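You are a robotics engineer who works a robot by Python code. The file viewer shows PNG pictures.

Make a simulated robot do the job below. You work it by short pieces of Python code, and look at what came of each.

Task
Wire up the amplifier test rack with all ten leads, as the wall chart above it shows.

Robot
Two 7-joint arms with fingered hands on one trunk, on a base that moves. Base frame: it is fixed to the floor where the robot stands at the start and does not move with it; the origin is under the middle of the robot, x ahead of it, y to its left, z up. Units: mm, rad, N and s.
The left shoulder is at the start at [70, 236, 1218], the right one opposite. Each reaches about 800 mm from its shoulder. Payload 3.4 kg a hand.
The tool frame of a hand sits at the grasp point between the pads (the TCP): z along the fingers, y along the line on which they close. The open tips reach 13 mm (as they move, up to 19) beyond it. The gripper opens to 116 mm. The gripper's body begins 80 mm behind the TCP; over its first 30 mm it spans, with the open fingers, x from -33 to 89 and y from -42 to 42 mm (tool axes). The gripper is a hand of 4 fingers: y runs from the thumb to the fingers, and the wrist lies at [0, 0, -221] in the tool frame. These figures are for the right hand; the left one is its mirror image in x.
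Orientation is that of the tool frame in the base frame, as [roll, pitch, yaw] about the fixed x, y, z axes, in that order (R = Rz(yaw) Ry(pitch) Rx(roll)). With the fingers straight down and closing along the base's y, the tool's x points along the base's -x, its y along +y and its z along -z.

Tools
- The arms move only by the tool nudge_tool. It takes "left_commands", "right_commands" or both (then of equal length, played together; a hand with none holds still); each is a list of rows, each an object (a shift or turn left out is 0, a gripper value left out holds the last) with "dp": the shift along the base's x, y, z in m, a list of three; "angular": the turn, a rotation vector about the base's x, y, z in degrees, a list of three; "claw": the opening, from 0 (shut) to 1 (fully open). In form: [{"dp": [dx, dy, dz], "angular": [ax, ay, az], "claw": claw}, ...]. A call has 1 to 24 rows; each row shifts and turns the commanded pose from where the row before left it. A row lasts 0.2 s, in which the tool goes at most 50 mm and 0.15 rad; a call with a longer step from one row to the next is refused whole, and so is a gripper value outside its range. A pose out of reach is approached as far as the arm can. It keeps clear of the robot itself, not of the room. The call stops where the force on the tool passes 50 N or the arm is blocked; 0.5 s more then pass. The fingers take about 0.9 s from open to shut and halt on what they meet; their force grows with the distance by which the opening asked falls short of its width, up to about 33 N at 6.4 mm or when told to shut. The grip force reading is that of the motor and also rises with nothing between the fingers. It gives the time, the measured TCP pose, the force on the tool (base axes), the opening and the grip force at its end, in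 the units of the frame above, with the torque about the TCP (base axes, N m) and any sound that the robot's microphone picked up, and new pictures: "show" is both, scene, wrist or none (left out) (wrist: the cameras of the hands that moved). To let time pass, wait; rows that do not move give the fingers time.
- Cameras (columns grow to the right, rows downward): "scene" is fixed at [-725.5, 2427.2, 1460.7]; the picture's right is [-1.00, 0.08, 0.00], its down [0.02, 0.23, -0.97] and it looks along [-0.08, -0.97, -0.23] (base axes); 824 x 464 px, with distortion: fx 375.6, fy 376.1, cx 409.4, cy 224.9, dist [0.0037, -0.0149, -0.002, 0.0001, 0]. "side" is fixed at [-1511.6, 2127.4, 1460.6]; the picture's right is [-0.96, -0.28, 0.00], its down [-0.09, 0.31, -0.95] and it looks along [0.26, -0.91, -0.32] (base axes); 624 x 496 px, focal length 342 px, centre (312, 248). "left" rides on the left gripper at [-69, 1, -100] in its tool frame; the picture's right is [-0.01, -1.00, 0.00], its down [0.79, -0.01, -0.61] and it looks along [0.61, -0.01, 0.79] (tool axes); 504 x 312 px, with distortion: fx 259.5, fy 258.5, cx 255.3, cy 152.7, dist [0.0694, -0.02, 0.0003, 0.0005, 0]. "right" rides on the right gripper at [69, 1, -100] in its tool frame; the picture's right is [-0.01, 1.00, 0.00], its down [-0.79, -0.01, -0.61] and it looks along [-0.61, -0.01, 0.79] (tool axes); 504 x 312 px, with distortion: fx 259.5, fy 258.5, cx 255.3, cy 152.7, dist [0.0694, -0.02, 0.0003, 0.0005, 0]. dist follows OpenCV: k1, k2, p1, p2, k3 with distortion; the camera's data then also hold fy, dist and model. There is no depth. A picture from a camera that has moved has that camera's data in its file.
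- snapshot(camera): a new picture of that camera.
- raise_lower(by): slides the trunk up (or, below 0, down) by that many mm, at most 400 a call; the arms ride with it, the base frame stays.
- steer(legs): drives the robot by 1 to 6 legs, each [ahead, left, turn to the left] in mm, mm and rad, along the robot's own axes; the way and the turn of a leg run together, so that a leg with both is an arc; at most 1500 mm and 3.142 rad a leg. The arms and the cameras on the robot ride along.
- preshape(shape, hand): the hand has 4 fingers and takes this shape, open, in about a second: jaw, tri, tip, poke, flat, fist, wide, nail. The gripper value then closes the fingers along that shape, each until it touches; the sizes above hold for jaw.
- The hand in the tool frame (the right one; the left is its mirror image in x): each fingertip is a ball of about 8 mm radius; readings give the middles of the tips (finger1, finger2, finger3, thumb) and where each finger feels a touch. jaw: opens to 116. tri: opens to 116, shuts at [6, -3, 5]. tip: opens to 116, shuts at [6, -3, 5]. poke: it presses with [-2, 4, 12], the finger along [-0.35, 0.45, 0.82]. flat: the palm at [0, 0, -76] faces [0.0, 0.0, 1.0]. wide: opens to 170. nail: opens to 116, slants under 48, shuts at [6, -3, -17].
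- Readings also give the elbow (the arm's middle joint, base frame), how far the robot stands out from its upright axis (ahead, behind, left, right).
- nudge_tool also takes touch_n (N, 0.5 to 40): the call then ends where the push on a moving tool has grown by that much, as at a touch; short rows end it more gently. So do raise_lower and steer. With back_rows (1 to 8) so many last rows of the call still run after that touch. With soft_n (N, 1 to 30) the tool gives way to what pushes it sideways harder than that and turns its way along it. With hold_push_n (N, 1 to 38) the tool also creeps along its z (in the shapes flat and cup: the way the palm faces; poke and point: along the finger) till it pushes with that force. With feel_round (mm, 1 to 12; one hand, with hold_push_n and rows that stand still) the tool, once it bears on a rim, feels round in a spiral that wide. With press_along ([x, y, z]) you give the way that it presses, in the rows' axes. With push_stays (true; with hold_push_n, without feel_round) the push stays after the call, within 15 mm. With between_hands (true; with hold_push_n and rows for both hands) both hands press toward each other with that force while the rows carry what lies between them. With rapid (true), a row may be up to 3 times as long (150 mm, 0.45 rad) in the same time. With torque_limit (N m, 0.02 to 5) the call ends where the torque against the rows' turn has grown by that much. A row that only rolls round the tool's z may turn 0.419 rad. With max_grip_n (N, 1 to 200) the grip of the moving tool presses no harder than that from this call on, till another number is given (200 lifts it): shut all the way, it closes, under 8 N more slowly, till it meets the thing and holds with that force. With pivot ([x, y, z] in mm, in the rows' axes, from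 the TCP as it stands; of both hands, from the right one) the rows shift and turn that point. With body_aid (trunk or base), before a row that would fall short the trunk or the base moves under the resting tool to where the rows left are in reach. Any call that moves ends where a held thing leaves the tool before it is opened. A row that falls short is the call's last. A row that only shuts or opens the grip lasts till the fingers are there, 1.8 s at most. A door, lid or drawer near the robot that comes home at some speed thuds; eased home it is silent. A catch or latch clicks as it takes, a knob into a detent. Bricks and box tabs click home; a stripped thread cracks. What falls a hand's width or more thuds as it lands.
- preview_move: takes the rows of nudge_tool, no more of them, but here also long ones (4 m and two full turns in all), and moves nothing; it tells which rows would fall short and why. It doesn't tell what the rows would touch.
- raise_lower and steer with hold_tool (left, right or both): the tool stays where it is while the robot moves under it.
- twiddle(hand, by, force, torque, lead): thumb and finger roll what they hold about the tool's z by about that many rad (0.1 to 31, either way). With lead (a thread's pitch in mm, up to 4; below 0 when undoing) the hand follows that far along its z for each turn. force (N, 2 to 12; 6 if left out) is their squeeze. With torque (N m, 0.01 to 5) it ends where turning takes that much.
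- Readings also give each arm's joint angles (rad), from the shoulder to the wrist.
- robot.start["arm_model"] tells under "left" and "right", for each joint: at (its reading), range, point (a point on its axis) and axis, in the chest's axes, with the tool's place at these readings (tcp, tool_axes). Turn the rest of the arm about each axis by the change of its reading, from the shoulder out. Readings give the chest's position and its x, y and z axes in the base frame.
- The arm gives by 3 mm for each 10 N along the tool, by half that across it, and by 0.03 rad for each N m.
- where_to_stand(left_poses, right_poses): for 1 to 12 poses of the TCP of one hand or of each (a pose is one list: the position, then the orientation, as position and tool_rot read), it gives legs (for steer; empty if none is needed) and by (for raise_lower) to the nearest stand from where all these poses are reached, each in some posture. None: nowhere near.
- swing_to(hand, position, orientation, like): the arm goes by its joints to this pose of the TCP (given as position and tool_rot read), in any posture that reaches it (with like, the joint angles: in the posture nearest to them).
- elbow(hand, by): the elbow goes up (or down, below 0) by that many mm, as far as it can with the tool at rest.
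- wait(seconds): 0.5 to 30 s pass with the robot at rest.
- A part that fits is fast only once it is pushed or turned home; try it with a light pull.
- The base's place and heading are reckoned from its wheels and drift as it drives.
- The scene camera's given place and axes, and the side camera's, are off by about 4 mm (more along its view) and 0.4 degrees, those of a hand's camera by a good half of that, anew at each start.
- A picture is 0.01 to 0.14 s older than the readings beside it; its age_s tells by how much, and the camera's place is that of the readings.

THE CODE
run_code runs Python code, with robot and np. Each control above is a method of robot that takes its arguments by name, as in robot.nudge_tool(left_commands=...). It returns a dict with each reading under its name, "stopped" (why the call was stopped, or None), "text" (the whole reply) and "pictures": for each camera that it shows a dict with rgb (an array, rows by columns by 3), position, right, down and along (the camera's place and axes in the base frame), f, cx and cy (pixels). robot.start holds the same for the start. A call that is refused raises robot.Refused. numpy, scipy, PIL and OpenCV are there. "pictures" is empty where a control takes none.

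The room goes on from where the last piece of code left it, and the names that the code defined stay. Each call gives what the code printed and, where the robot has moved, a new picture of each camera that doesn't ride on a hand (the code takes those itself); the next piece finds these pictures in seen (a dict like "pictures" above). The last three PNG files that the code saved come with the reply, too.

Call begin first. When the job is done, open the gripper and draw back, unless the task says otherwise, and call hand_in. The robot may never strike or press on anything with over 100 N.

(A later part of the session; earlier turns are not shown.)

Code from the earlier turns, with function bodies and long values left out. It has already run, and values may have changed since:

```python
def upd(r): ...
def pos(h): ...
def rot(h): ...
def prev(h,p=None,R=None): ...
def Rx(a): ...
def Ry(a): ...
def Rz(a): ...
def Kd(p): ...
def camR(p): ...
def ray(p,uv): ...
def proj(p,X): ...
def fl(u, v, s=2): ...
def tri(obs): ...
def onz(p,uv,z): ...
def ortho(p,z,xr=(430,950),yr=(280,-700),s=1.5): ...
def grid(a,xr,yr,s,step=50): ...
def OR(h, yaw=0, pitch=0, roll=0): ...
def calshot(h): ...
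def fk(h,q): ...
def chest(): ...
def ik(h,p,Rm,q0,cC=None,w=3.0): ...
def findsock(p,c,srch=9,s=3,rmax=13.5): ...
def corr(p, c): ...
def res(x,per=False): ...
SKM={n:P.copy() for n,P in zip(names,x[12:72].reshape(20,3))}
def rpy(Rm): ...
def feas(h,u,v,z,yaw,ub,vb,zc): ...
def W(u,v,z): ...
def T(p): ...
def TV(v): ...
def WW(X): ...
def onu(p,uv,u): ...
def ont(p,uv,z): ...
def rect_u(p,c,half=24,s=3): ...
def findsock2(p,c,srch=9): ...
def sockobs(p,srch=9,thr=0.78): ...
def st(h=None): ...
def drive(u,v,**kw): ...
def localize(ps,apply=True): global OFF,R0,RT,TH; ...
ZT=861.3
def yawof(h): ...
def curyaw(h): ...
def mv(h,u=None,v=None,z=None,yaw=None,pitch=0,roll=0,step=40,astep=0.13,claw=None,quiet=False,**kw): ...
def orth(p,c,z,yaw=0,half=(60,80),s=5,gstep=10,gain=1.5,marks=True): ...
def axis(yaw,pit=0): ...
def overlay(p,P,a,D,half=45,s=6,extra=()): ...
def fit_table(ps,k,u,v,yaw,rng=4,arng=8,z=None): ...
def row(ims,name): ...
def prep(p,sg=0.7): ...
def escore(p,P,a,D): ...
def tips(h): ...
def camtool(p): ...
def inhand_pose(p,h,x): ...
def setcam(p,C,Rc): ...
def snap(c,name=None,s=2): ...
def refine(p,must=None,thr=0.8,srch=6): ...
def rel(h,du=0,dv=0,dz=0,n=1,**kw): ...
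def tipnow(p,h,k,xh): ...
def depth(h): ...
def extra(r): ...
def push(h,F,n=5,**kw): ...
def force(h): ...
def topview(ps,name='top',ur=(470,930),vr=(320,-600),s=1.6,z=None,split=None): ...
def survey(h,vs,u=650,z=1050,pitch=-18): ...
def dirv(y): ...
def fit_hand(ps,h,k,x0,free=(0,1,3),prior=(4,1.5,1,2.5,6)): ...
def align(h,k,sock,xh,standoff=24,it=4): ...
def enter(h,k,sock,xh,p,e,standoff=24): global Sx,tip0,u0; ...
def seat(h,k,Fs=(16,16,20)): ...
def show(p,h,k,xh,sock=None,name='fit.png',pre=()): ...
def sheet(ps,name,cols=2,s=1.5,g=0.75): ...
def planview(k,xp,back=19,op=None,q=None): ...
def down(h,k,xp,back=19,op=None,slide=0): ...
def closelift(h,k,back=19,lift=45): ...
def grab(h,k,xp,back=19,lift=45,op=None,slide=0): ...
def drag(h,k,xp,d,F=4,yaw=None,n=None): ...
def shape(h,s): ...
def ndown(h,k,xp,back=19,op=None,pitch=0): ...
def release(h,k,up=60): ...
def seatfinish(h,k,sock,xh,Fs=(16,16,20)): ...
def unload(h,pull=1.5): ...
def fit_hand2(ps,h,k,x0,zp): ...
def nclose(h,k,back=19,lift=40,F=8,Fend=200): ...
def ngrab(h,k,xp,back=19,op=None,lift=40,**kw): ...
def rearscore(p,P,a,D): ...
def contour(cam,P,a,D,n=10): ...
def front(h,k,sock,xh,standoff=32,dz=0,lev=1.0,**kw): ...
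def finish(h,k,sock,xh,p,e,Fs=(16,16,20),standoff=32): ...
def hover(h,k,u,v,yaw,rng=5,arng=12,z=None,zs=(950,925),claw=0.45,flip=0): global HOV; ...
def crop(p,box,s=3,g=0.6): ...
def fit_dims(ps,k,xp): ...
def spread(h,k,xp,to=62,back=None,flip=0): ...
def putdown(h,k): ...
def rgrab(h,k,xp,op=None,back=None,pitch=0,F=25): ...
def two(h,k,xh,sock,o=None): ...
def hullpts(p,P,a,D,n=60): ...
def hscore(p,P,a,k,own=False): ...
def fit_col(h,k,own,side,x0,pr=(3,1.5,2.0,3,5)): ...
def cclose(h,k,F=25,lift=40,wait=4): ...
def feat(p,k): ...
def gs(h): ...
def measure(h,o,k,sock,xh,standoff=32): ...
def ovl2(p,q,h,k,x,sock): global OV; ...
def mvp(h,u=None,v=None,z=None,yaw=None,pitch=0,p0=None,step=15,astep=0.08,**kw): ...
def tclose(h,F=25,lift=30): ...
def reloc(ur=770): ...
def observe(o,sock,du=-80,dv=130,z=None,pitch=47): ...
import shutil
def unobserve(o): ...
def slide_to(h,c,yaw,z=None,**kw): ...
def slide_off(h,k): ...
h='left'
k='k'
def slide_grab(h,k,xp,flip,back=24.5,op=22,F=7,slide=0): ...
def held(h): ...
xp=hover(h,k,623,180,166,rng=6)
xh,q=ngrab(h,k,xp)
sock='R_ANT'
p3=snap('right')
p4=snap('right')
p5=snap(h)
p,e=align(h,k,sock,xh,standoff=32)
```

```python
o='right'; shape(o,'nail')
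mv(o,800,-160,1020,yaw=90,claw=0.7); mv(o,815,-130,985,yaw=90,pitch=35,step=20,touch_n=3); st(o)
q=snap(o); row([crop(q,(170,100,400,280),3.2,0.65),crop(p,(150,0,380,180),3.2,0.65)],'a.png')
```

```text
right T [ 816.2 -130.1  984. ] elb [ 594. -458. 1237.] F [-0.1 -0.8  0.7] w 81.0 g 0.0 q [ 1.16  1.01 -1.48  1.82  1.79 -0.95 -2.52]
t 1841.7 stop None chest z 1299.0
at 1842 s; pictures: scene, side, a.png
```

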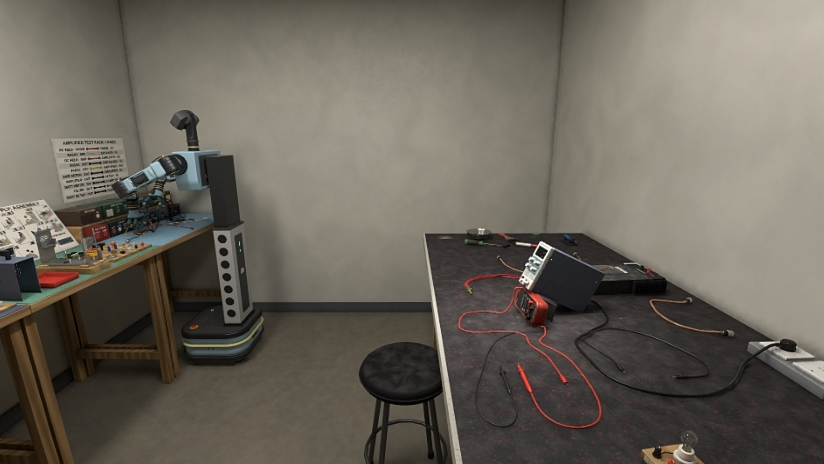

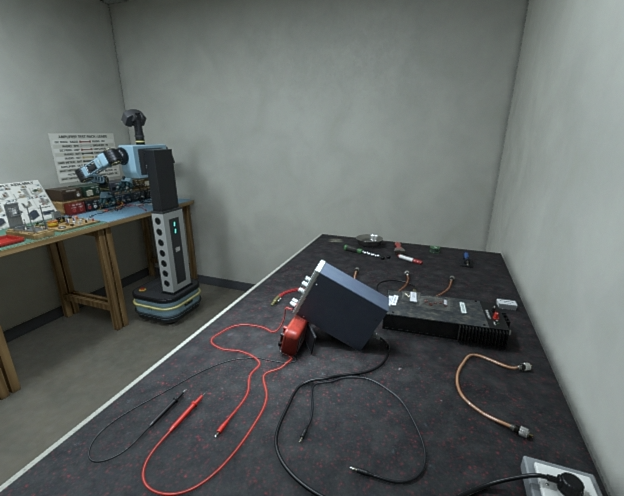

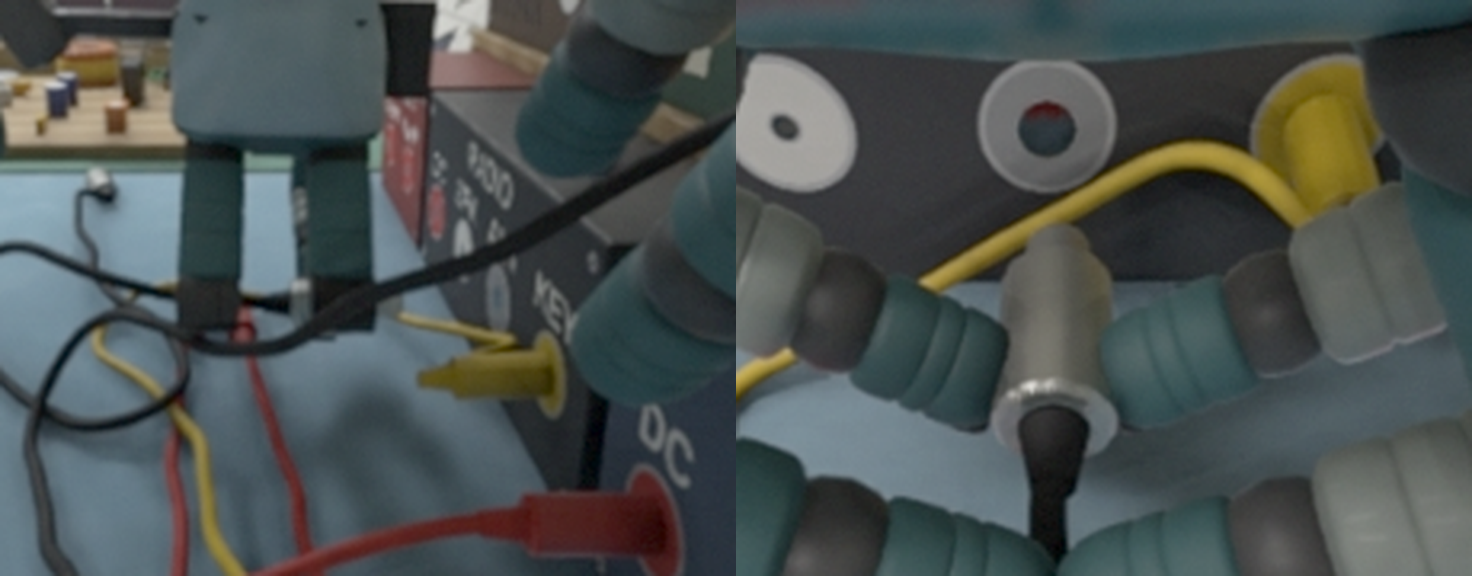

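```python
print(proj(p,WW(SKM[sock])), findsock2(p,SKM[sock],6), findsock2(p,SKM['R_SPK'],6))
```

```text
[[253.057 270.111]] (array([902.808,  28.572, 897.726]), array([256.425, 271.087]), 0.7412558197975159) (array([903.031,  75.509, 896.907]), array([336.669, 270.724]), 0.671262264251709)
at 1842 s; pictures: none, as the robot has not moved
```

```python
def align(h,k,sock,xh,standoff=24,it=4,thr=0.8):
    Sx=SKM[sock]; moved=np.zeros(3); est=[]
    for i in range(it):
        p0=snap(h); p,seenn=refine(p0,None,thr=thr) if sockobs(p0,srch=6,thr=thr) else (p0,[])
        if sock not in seenn: p,seenn=refine(p0,sock,thr=0.7)
        tip,a=tipnow(p,h,k,xh); e=Sx-[standoff,0,0]-tip
        est.append(e+moved); em=np.mean(est,0)-moved; e=np.array([em[0],e[1] if sock in seenn else em[1],em[2]])
        print('align',np.round(e,1),'axis',np.round(np.degrees([a[1],a[2]]),1),seenn,end=' | ')
        if (i>=1 and np.hypot(e[1],e[2])<0.5 and abs(e[0])<2.5) or i==it-1: break
        rel(h,*e,n=int(np.ceil(np.linalg.norm(e)/10))); moved+=e
    print(); return p,e
mv(o,800,-170,1030,yaw=90,pitch=20); mv(o,730,-300,1060,yaw=0)
p,e=align(h,k,sock,xh,standoff=32); show(p,h,k,xh,sock,name='b.png')
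ok=finish(h,k,sock,xh,p,e)
if ok:
    mv(h,760,80,1040,yaw=0)
    pl=survey('left',[110],z=1040,u=660); 
    topview(pl,ur=(560,930),vr=(320,-120),s=2.7)
```

```text
align [1.  1.9 0.4] axis [ 0.  -0.2] ['R_ANT'] | align [ 0.8  0.6 -0.4] axis [ 0.  -0.2] ['R_SPK', 'R_ANT'] | align [ 0.2 -0.2 -0. ] axis [ 0.  -0.2] ['R_SPK', 'R_ANT'] | 
first touch depth 5.7 True []
push 16 depth 12.6 F [-9.5  0.7  0.5] T [867.1  27.2 878.9] ['heard: snap']
push 14 depth 12.7 F [-13.5   1.5   2.3] T [867.2  27.2 878.8] []
pull [2.  0.  2.3] depth 12.5
push 8 depth 13.1 F [-6.9  0.4  2.2] T [867.6  27.2 878.7] []
R_ANT done True
at 1872 s; pictures: scene, side, b.png, top.png
```

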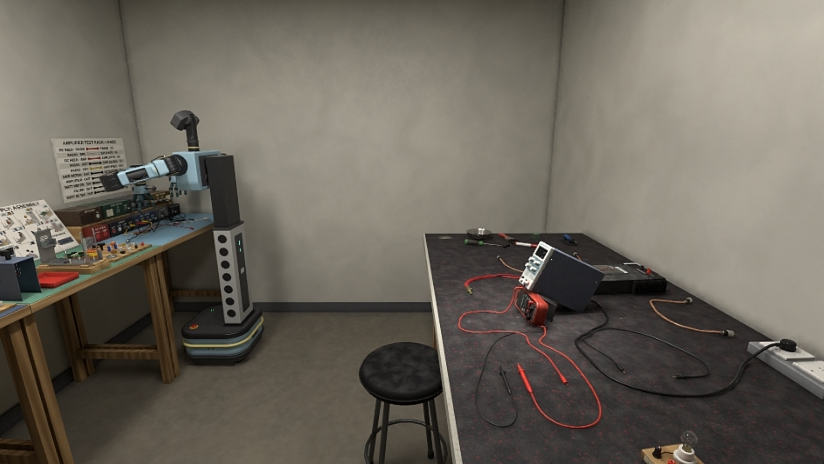

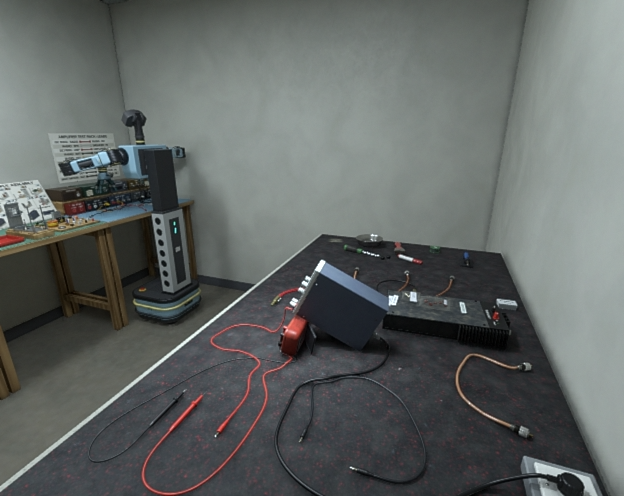

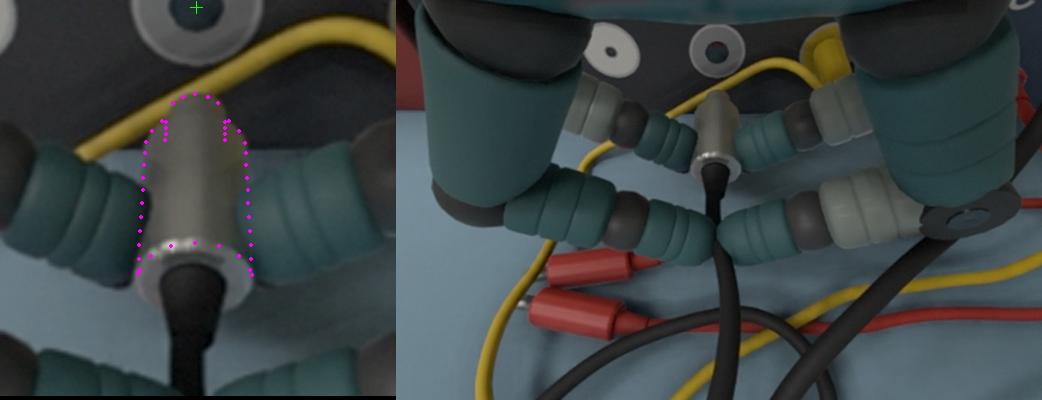

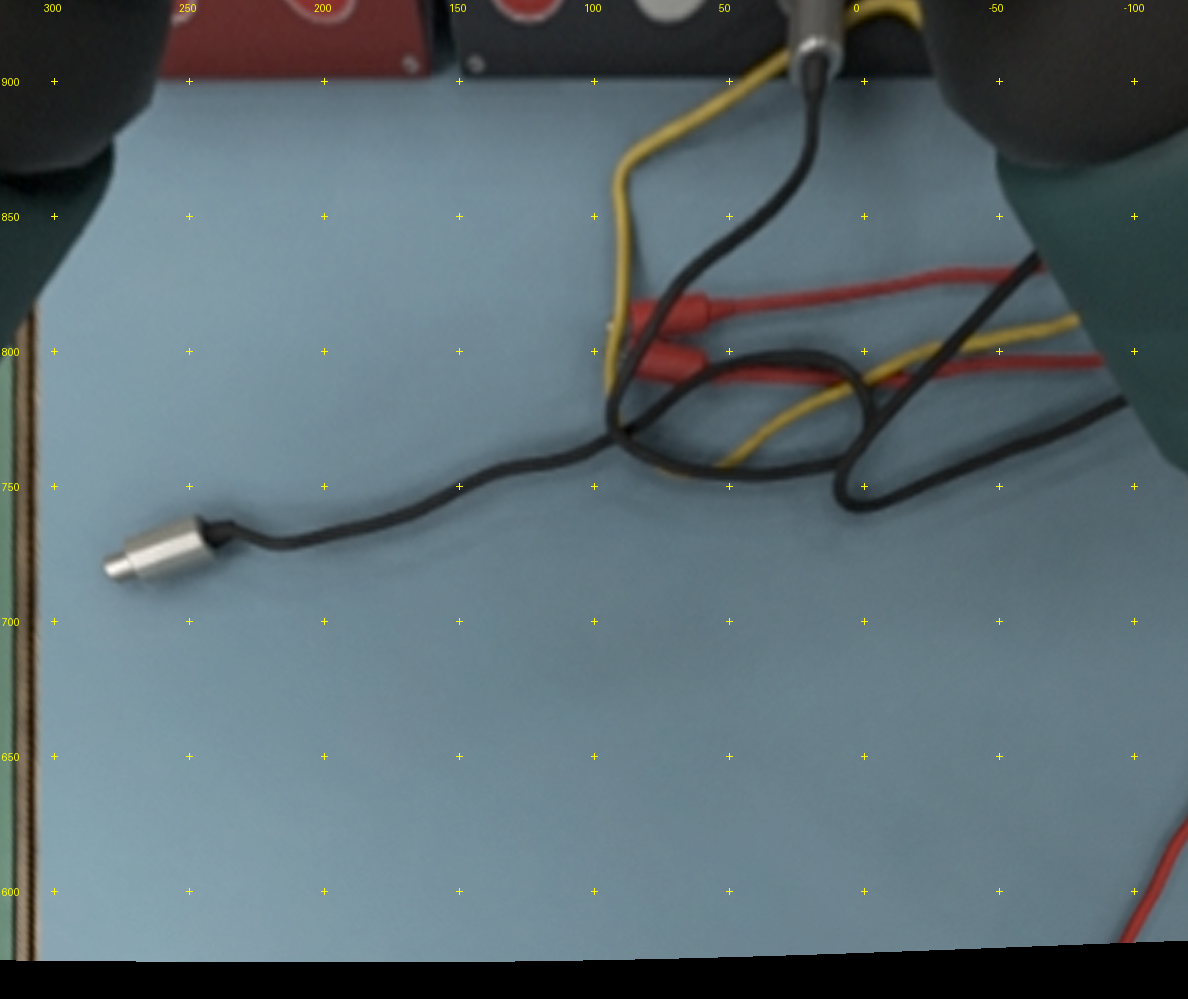

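```python
mv(h,735,230,1000,yaw=113,claw=0.45)
xp=hover(h,k,727,259,113,rng=6)
row([HOV[0],HOV[1],planview(k,xp)],'a.png'); print(xp); st(h)
```

```text
plug centre [725.3 254.5 109.4] score 3.09
plug centre [726.5 256.  109.5] score 3.11
[726.124 255.516 109.473]
left T [734.3 233.5 925.4] elb [ 545.  464. 1216.] F [ 0.3 -0.4 -0.4] w 51.8 g 0.1 q [ 0.91  1.13 -1.36  2.12  1.12 -1.38  1.34]
t 1878.8 stop None chest z 1298.5
at 1879 s; pictures: scene, side, a.png
```

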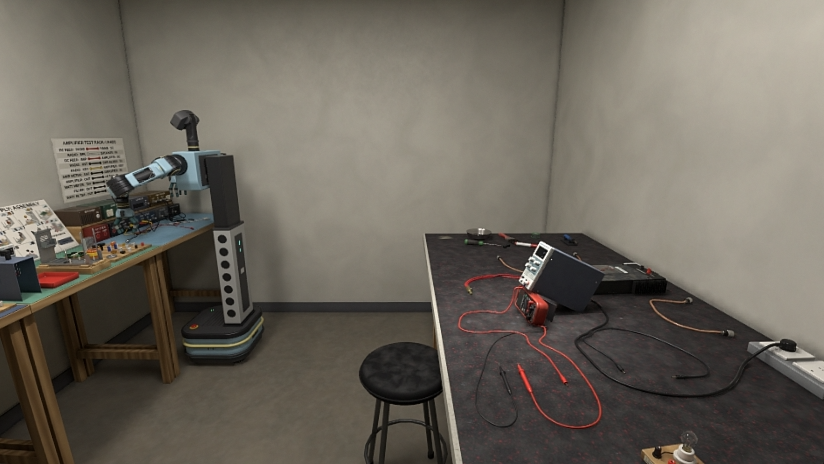

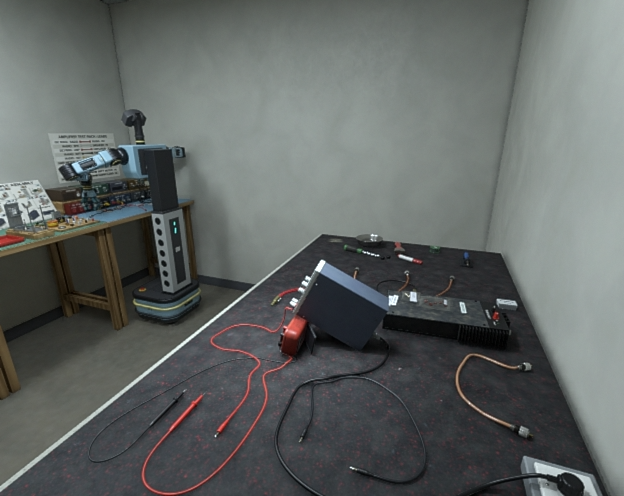

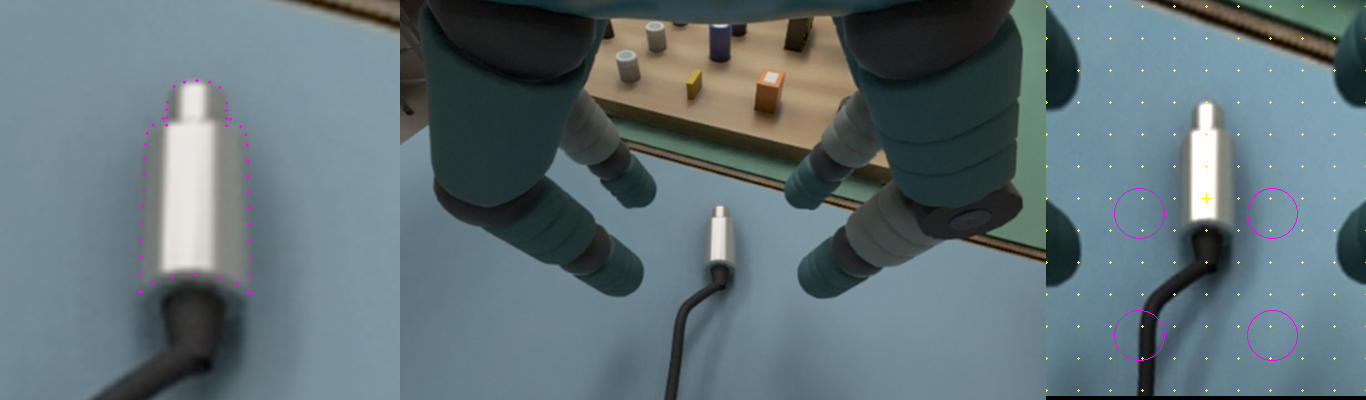

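```python
shape(h,'nail'); ndown(h,k,xp,back=19,op=44); p0=snap(h); z=T(p0['tp'])[2]
if z<856:
    xh,q=nclose(h,k,19,40); gs(h); show(q,h,k,xh,pre=[crop(p0,(130,60,374,250),2,0.75)])
else: sheet([p0],'a.png')
```

```text
ndown: err [ 1.1 -0.3] z 855.0 touch
tips [[-19.1, 27.9, -14.7], [19.1, 26.9, -15.1], [19.1, -27.2, -14.5], [-18.4, -27.1, -15.0]] [('left_touch', [[-19.9, 27.7, -5.7], None, None, [-20.2, -27.0, -5.4]])]
tips [[-19.2, 9.0, -17.2], [19.6, 14.9, -16.7], [18.5, -15.3, -16.9], [-18.7, -8.2, -17.1]] [('left_touch', [None, [19.2, 8.4, -17.3], [19.0, -7.8, -16.0], None])]
tips [[-18.6, 5.8, -16.1], [19.1, 11.1, -19.7], [19.1, -10.6, -19.4], [-19.5, -2.9, -16.7]] [('left_touch', [None, [15.5, 8.2, -9.1], [16.6, -7.7, -11.5], None])]
in hand [ 32.6   1.4 -19.3   2.9   3.9] score 2.84
g 30.7 w 0.0 [[5.8, -16.1], [11.1, -19.7], [-10.6, -19.4], [-2.9, -16.7]] [None, [15.5, 8.2, -9.1], [16.6, -7.7, -11.5], None] []
at 1893 s; pictures: scene, side, fit.png
```

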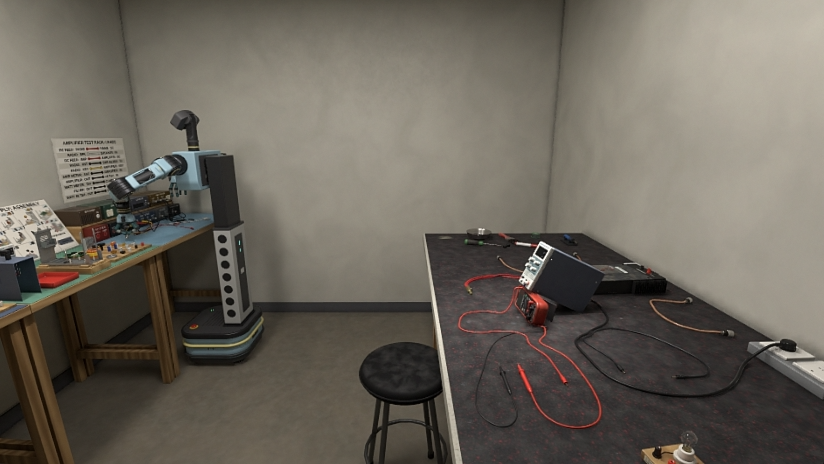

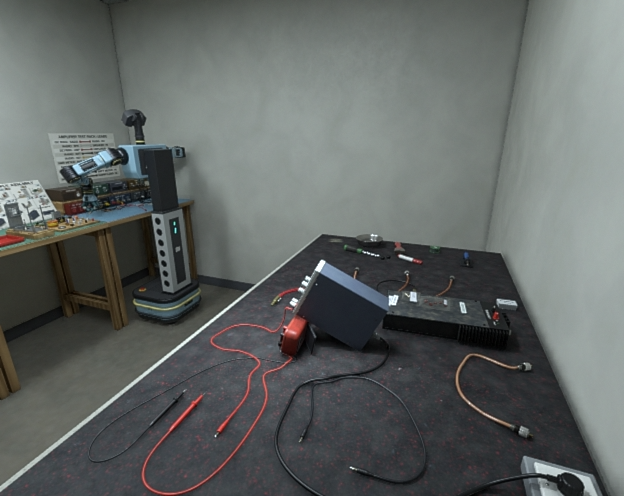

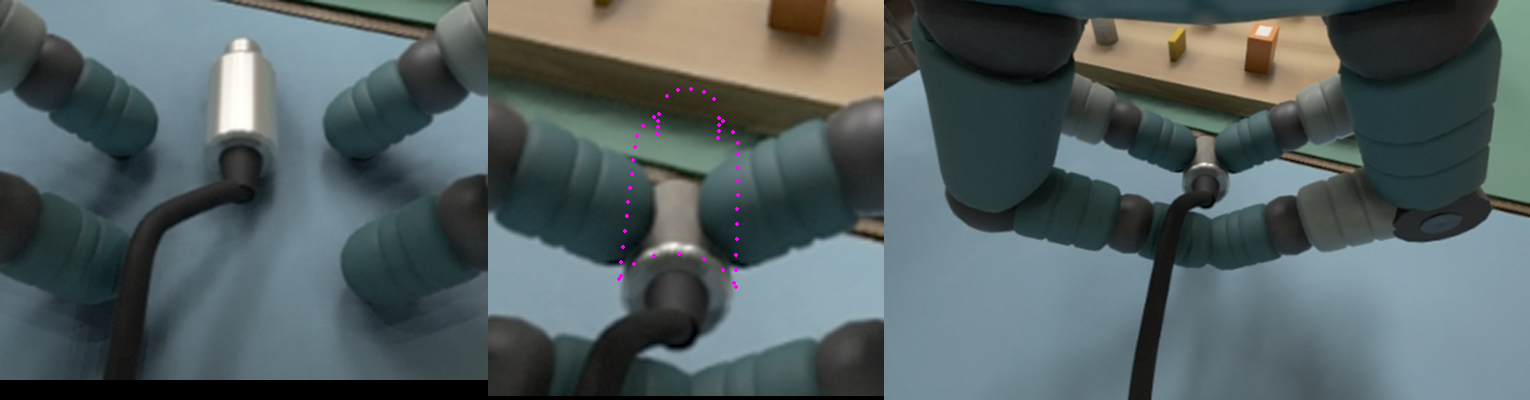

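```python
upd(robot.nudge_tool(left_commands=[{'claw':0}],max_grip_n=20))
mvp(h,660,200,882,yaw=135,touch_n=3); gs(h)
if held(h): mvp(h,600,130,882,yaw=165,touch_n=3); gs(h)
p0=snap(h)
r=rel(h,dz=-26,n=12,touch_n=2.0); st(h)
upd(robot.nudge_tool(left_commands=[{'claw':0.3},{'claw':0.6}]+[{'dp':[0,0,0]}]*2,max_grip_n=200)); p1=snap(h)
rel(h,dz=60,n=5,touch_n=3); mv(h,615,130,960,yaw=165); p2=snap(h)
sheet([p0,p1,p2],'a.png',cols=3,s=1); orth(p2,(590,130),ZT+8,0,half=(60,60),s=4).save('b.png')
```

```text
g 19.8 w 0.0 [[5.8, -16.1], [11.1, -19.7], [-10.6, -19.4], [-2.9, -16.7]] [None, [14.9, 8.0, -9.8], [14.3, -8.0, -10.4], None] []
g 19.9 w 0.0 [[5.8, -16.1], [11.1, -19.7], [-10.6, -19.4], [-2.9, -16.7]] [None, [15.1, 8.2, -10.1], [15.2, -7.6, -11.2], None] []
left T [599.9 130.8 864.5] elb [ 530.  425. 1129.] F [-0.   0.6 -0.2] w 0.0 g 20.3 q [ 0.51  0.88 -1.42  2.3   0.62 -1.5   2.7 ]
t 1904.2 stop stopped in row 10 (left hand): the force on the tool changed by as much as was asked; the commanded pose now lies on the row's line, as far along as the tool got chest z 1300.9
at 1910 s; pictures: scene, side, a.png, b.png
```

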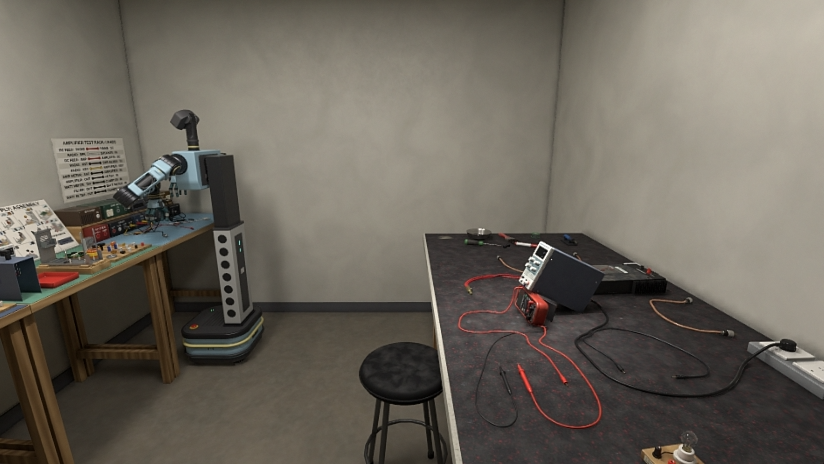

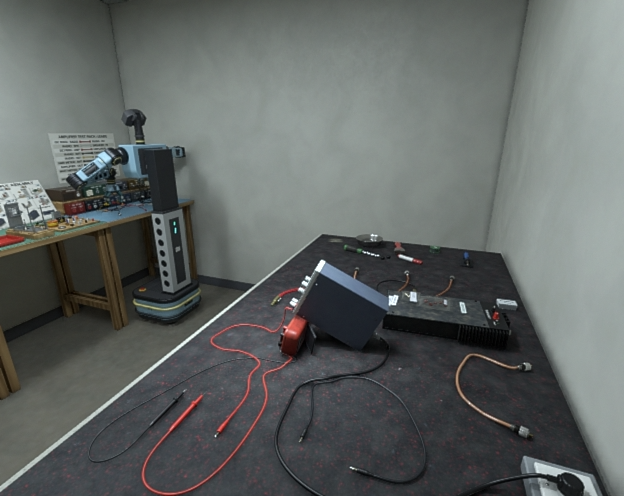

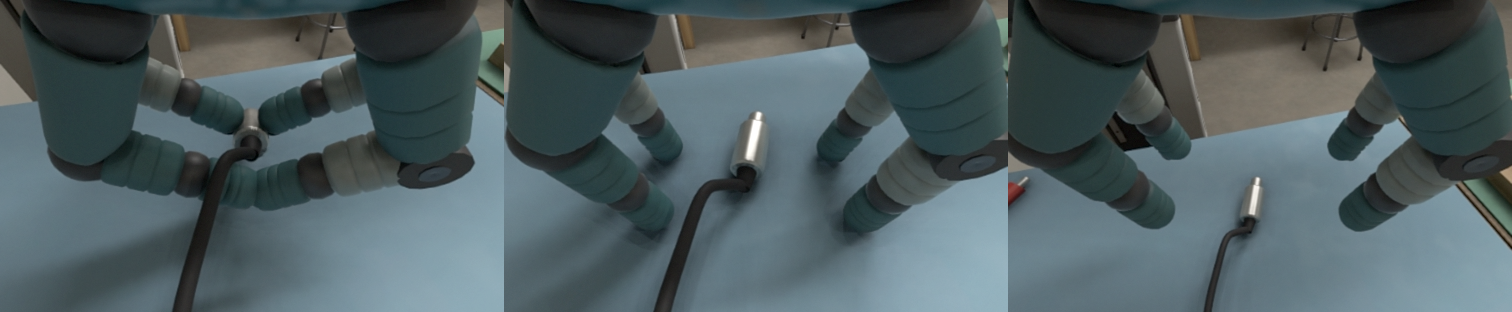

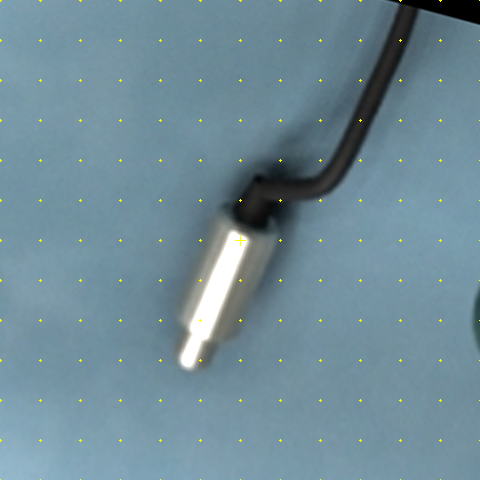

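```python
xp=hover(h,k,581,135,158,rng=5)
pre=[HOV[0],planview(k,xp,op=25)]
shape(h,'nail'); ndown(h,k,xp,back=20,op=25,pitch=-10); p0=snap(h); z=T(p0['tp'])[2]
row(pre+[crop(p0,(130,60,374,250),2,0.75)],'a.png')
```

```text
plug centre [581.9 132.9 156.4] score 3.26
plug centre [582.6 133.1 156.2] score 3.09
ndown: err [0.6 1.4] z 855.8 touch
tips [[-18.7, 20.5, -18.3], [19.0, 20.7, -17.5], [19.0, -19.9, -17.7], [-18.7, -20.4, -17.9]] [('left_touch', [None, [22.2, 19.2, -9.2], [23.0, -18.3, -9.2], None])]
at 1920 s; pictures: scene, side, a.png
```

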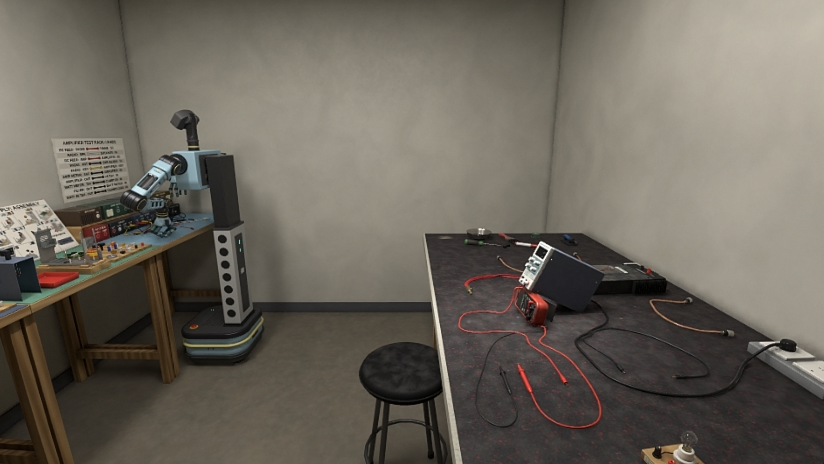

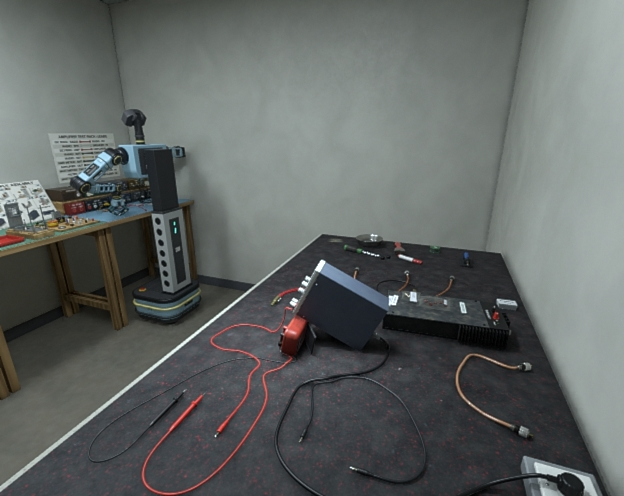

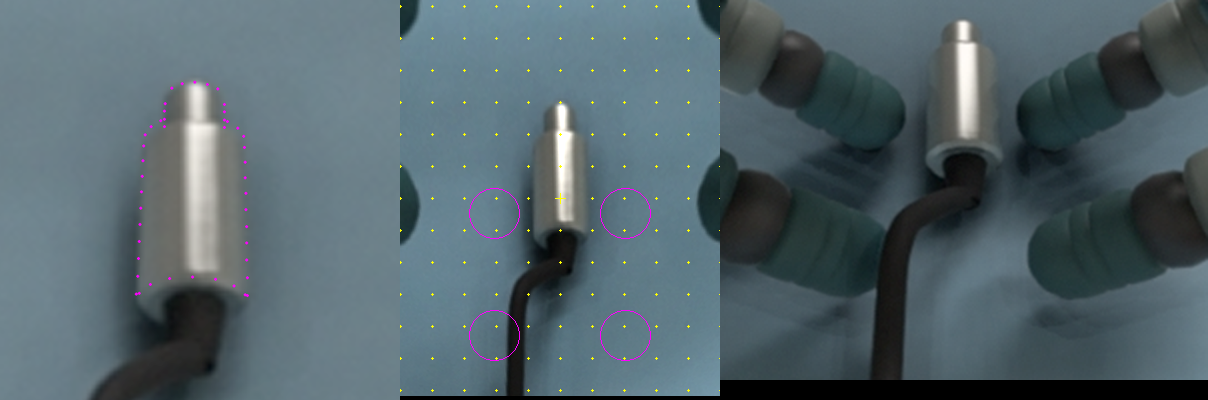

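```python
upd(robot.nudge_tool(left_commands=[{'claw':0}]+[{'dp':[0,0,0]}]*7,max_grip_n=10,hold_push_n=3.5)); print(T(pos(h))); gs(h); q0=snap(h)
upd(robot.nudge_tool(left_commands=[{'claw':0}]+[{'dp':[0,0,0]}]*2,max_grip_n=20,hold_push_n=3.5)); gs(h); q1=snap(h)
rel(h,dz=25,n=4); gs(h); q2=snap(h)
row([crop(x,(160,60,344,230),2.6,0.75) for x in (q0,q1,q2)],'a.png')
```

```text
[605.102 123.575 854.796]
g 10.2 w 0.1 [[7.0, -15.7], [12.8, -17.6], [-13.9, -18.7], [-3.9, -16.3]] [None, [18.6, 8.3, -16.7], [18.6, -9.5, -16.9], None] []
g 19.6 w 0.1 [[6.7, -16.1], [12.8, -18.5], [-12.3, -19.2], [-2.2, -17.5]] [None, [18.5, 7.6, -17.3], [18.2, -8.3, -18.1], None] []
g 19.5 w 0.1 [[6.7, -16.1], [12.8, -18.5], [-12.3, -19.2], [-2.2, -17.5]] [None, [18.9, 8.1, -17.5], [18.6, -8.0, -18.9], None] []
at 1926 s; pictures: scene, side, a.png
```

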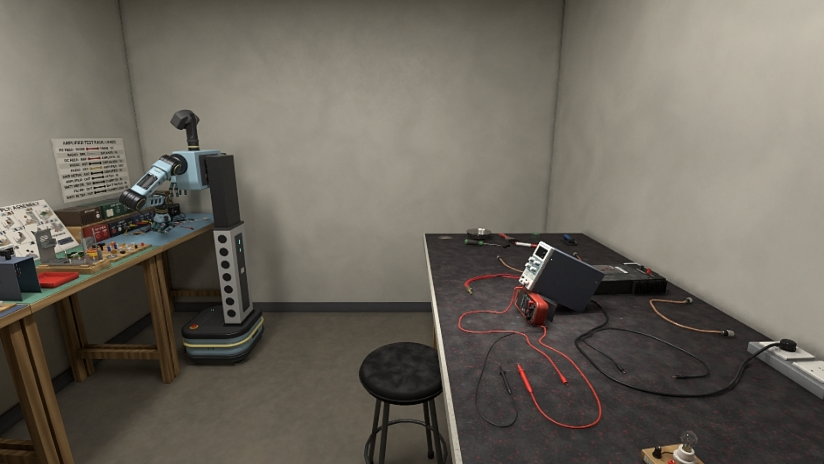

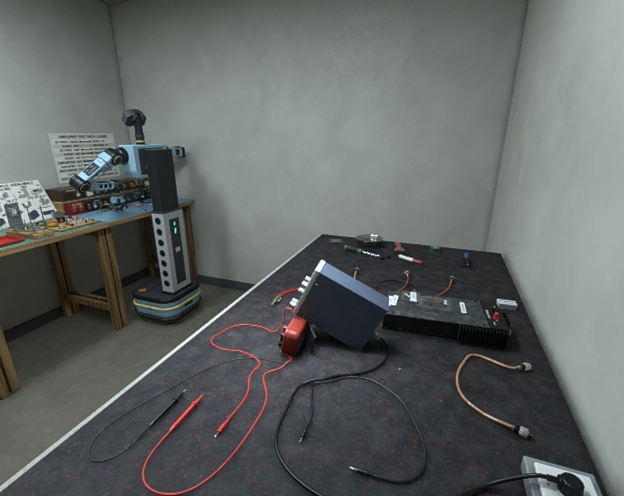

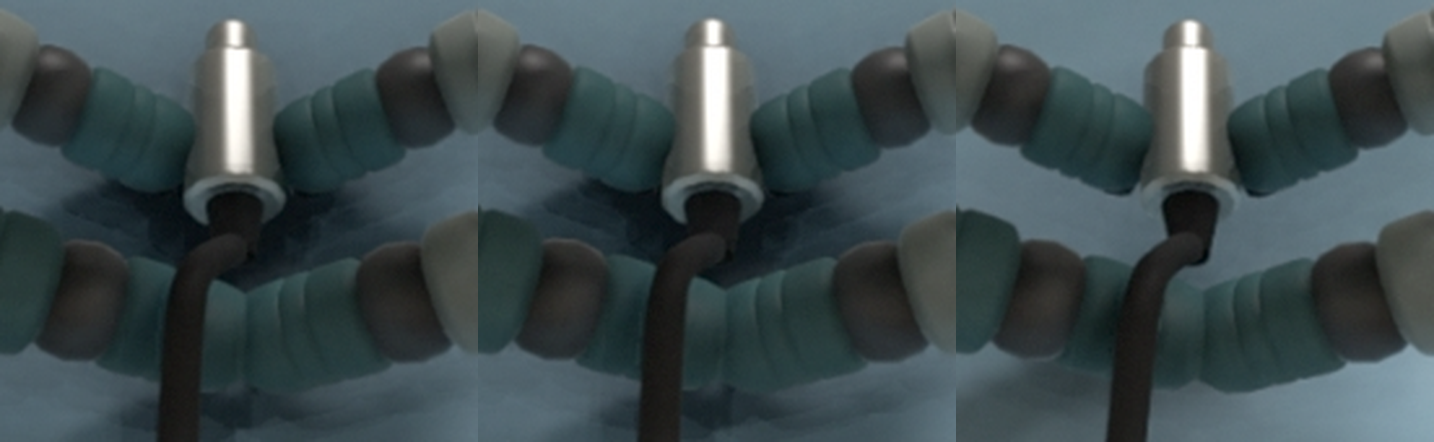

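```python
sock='S_TX'
mv('right',790,-250,1080,yaw=60,pitch=10,claw=1)
mvp(h,580,20,915,yaw=175,pitch=-8,touch_n=3); gs(h)
mvp(h,590,-90,940,yaw=175,pitch=-8,touch_n=3); gs(h); p3=snap('right')
mvp(h,660,-70,990,yaw=70,pitch=-8,touch_n=3); gs(h); p4=snap('right')
mvp(h,740,-40,1000,yaw=0,pitch=-8,touch_n=3); gs(h); p5=snap('right'); p6=snap(h)
sheet([p3,p4,p5,p6],'a.png')
```

```text
g 20.0 w 0.1 [[6.7, -16.1], [12.8, -18.5], [-12.3, -19.2], [-2.2, -17.5]] [None, [18.1, 7.6, -18.5], [18.9, -7.9, -18.8], None] []
g 19.2 w 0.1 [[6.7, -16.1], [12.8, -18.5], [-12.3, -19.2], [-2.2, -17.5]] [None, [19.0, 8.0, -18.0], [19.0, -8.0, -19.7], None] []
g 20.1 w 0.1 [[6.7, -16.1], [12.8, -18.5], [-12.3, -19.2], [-2.2, -17.5]] [None, [19.4, 7.9, -18.7], [19.2, -7.4, -18.3], None] []
g 20.3 w 0.1 [[6.7, -16.1], [12.8, -18.5], [-12.3, -19.2], [-2.2, -17.5]] [None, [19.6, 7.1, -20.2], [18.6, -7.8, -19.1], None] []
at 1949 s; pictures: scene, side, a.png
```

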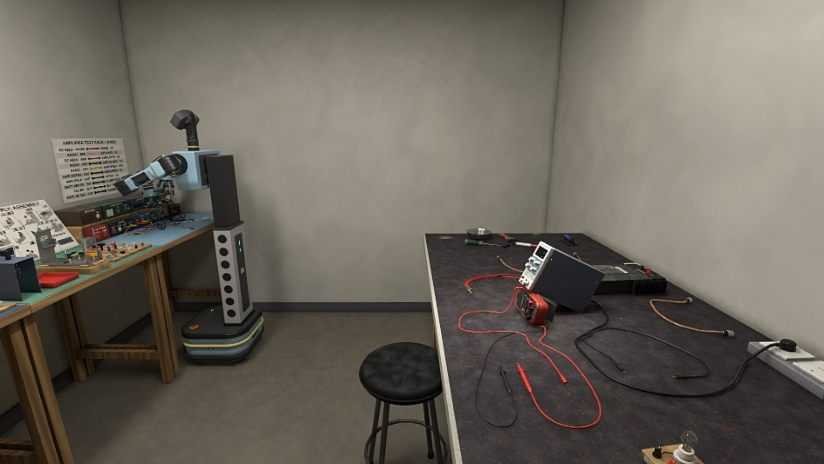

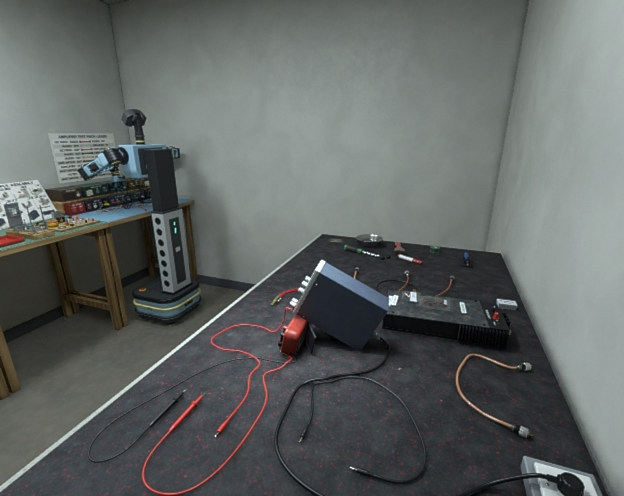

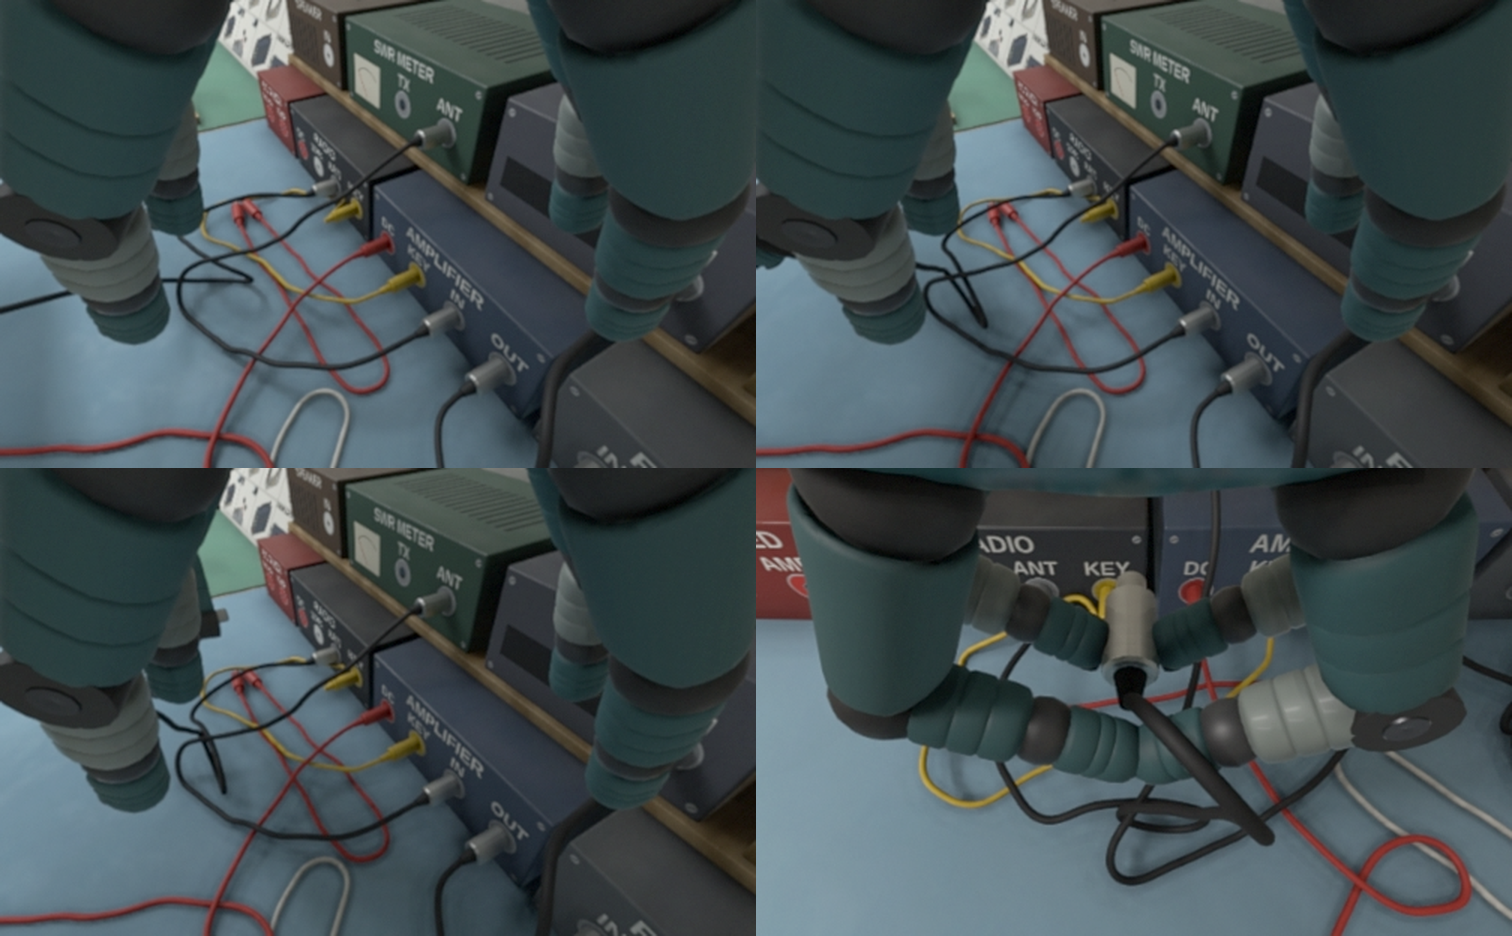

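```python
q0=snap(h); xh=np.array([38.5,-0.3,-21.0,0,7.0])
mvp(h,840,-15,1000,yaw=0,pitch=-5,touch_n=3)
front(h,k,sock,xh,lev=0.6,touch_n=3)
p,e=align(h,k,sock,xh,standoff=32)
o='right'; observe(o,sock,dv=150,du=-88,z=1050,pitch=45)
p,s1=refine(snap(h),sock); q,s2=refine(snap(o),thr=0.72); print(s1,s2)
ovl2(p,q,h,k,xh,sock)
```

```text
refine: not seen S_TX ['R_DC', 'R_SPK']
align [ 1.4 -0.4  0.2] axis [0.4 3. ] ['R_DC', 'R_SPK'] | align [ 0.1  0.2 -0.4] axis [0.4 3. ] ['R_DC', 'R_SPK', 'S_TX'] | 
right T [ 874.  -165.  1050.2] elb [ 599. -453. 1235.] F [ 1.2 -0.7  0.5] w 81.1 g 0.1 q [ 1.11  0.97 -1.24  1.54  2.05 -1.15 -2.79]
t 1964.0 stop None chest z 1308.0
refine: not seen S_TX ['R_SPK']
['R_SPK'] ['SPK_IN', 'S_TX']
at 1964 s; pictures: scene, side, a.png
```

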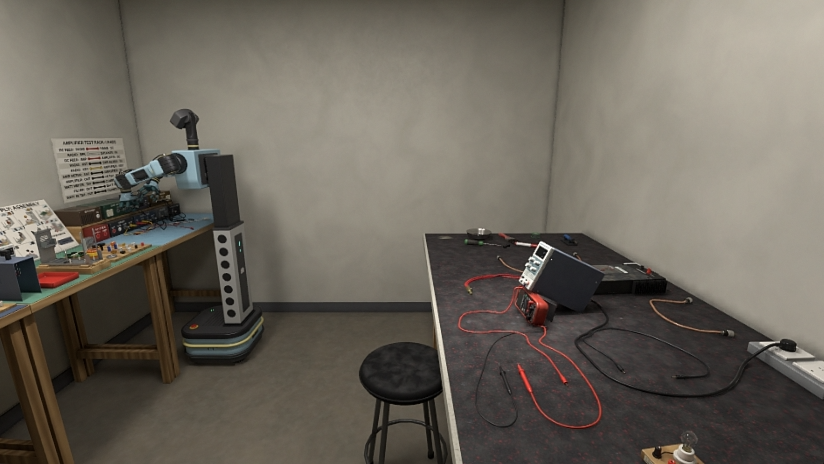

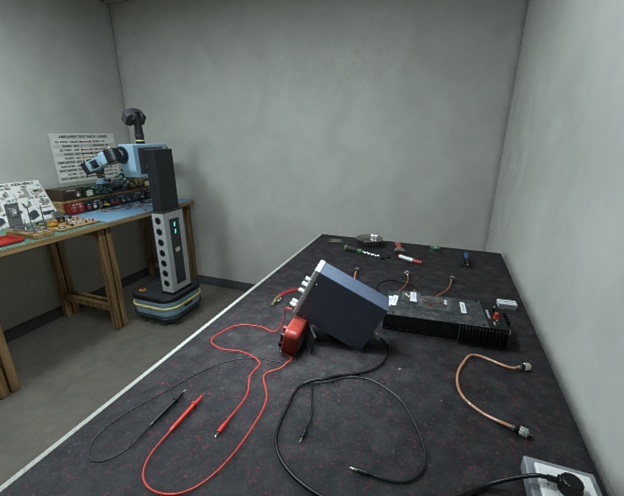

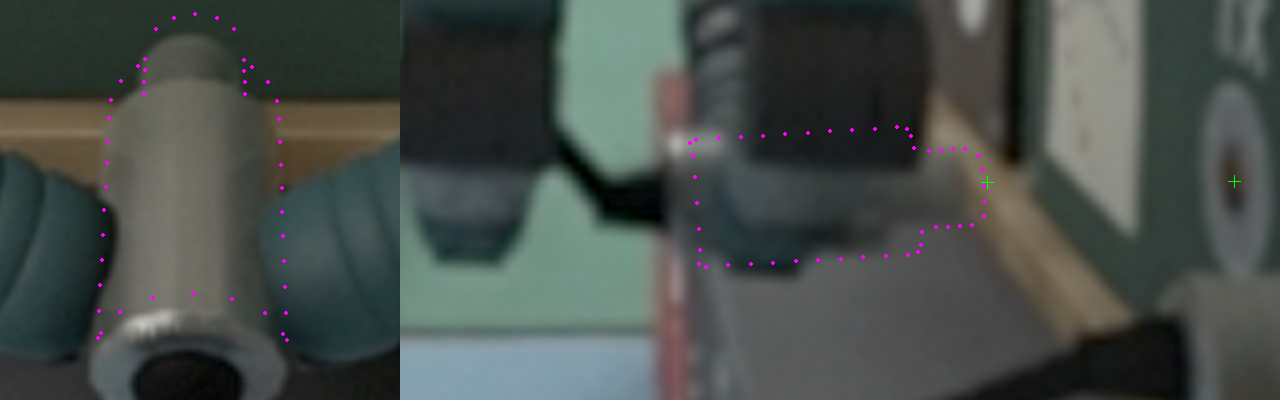

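```python
xh=np.array([35.0,-0.9,-21.2,0,7.0])
front(h,k,sock,xh,lev=0.4,touch_n=3,standoff=36)
p,e=align(h,k,sock,xh,standoff=36)
q,s2=refine(snap(o),thr=0.72); ovl2(p,q,h,k,xh,sock); shutil.copy('a.png','b.png')
d=enter(h,k,sock,xh,p,e,36); gs(h)
p=snap(h); q=snap(o); ovl2(p,q,h,k,xh,sock)
```

```text
align [ 1.8  1.  -1.4] axis [-0.2  4.2] ['R_DC', 'R_SPK', 'S_TX'] | refine: not seen S_TX ['R_DC', 'R_SPK']
align [-0.5 -0.1  0.5] axis [-0.1  4.2] ['R_DC', 'R_SPK'] | refine: not seen S_TX ['R_DC', 'R_SPK']
align [-0.2  0.1  0.5] axis [-0.1  4.2] ['R_DC', 'R_SPK'] | 
first touch depth 2.9 True []
g 20.2 w 0.1 [[6.7, -16.1], [10.8, -19.3], [-12.3, -19.2], [-2.2, -17.5]] [None, [19.3, 8.3, -19.7], [18.7, -8.0, -18.9], None] ["stopped in row 8 (left hand): the force on the tool changed by as much as was asked; the commanded pose now lies on the row's line, as far along as the tool got"]
at 1970 s; pictures: scene, side, b.png, a.png
```

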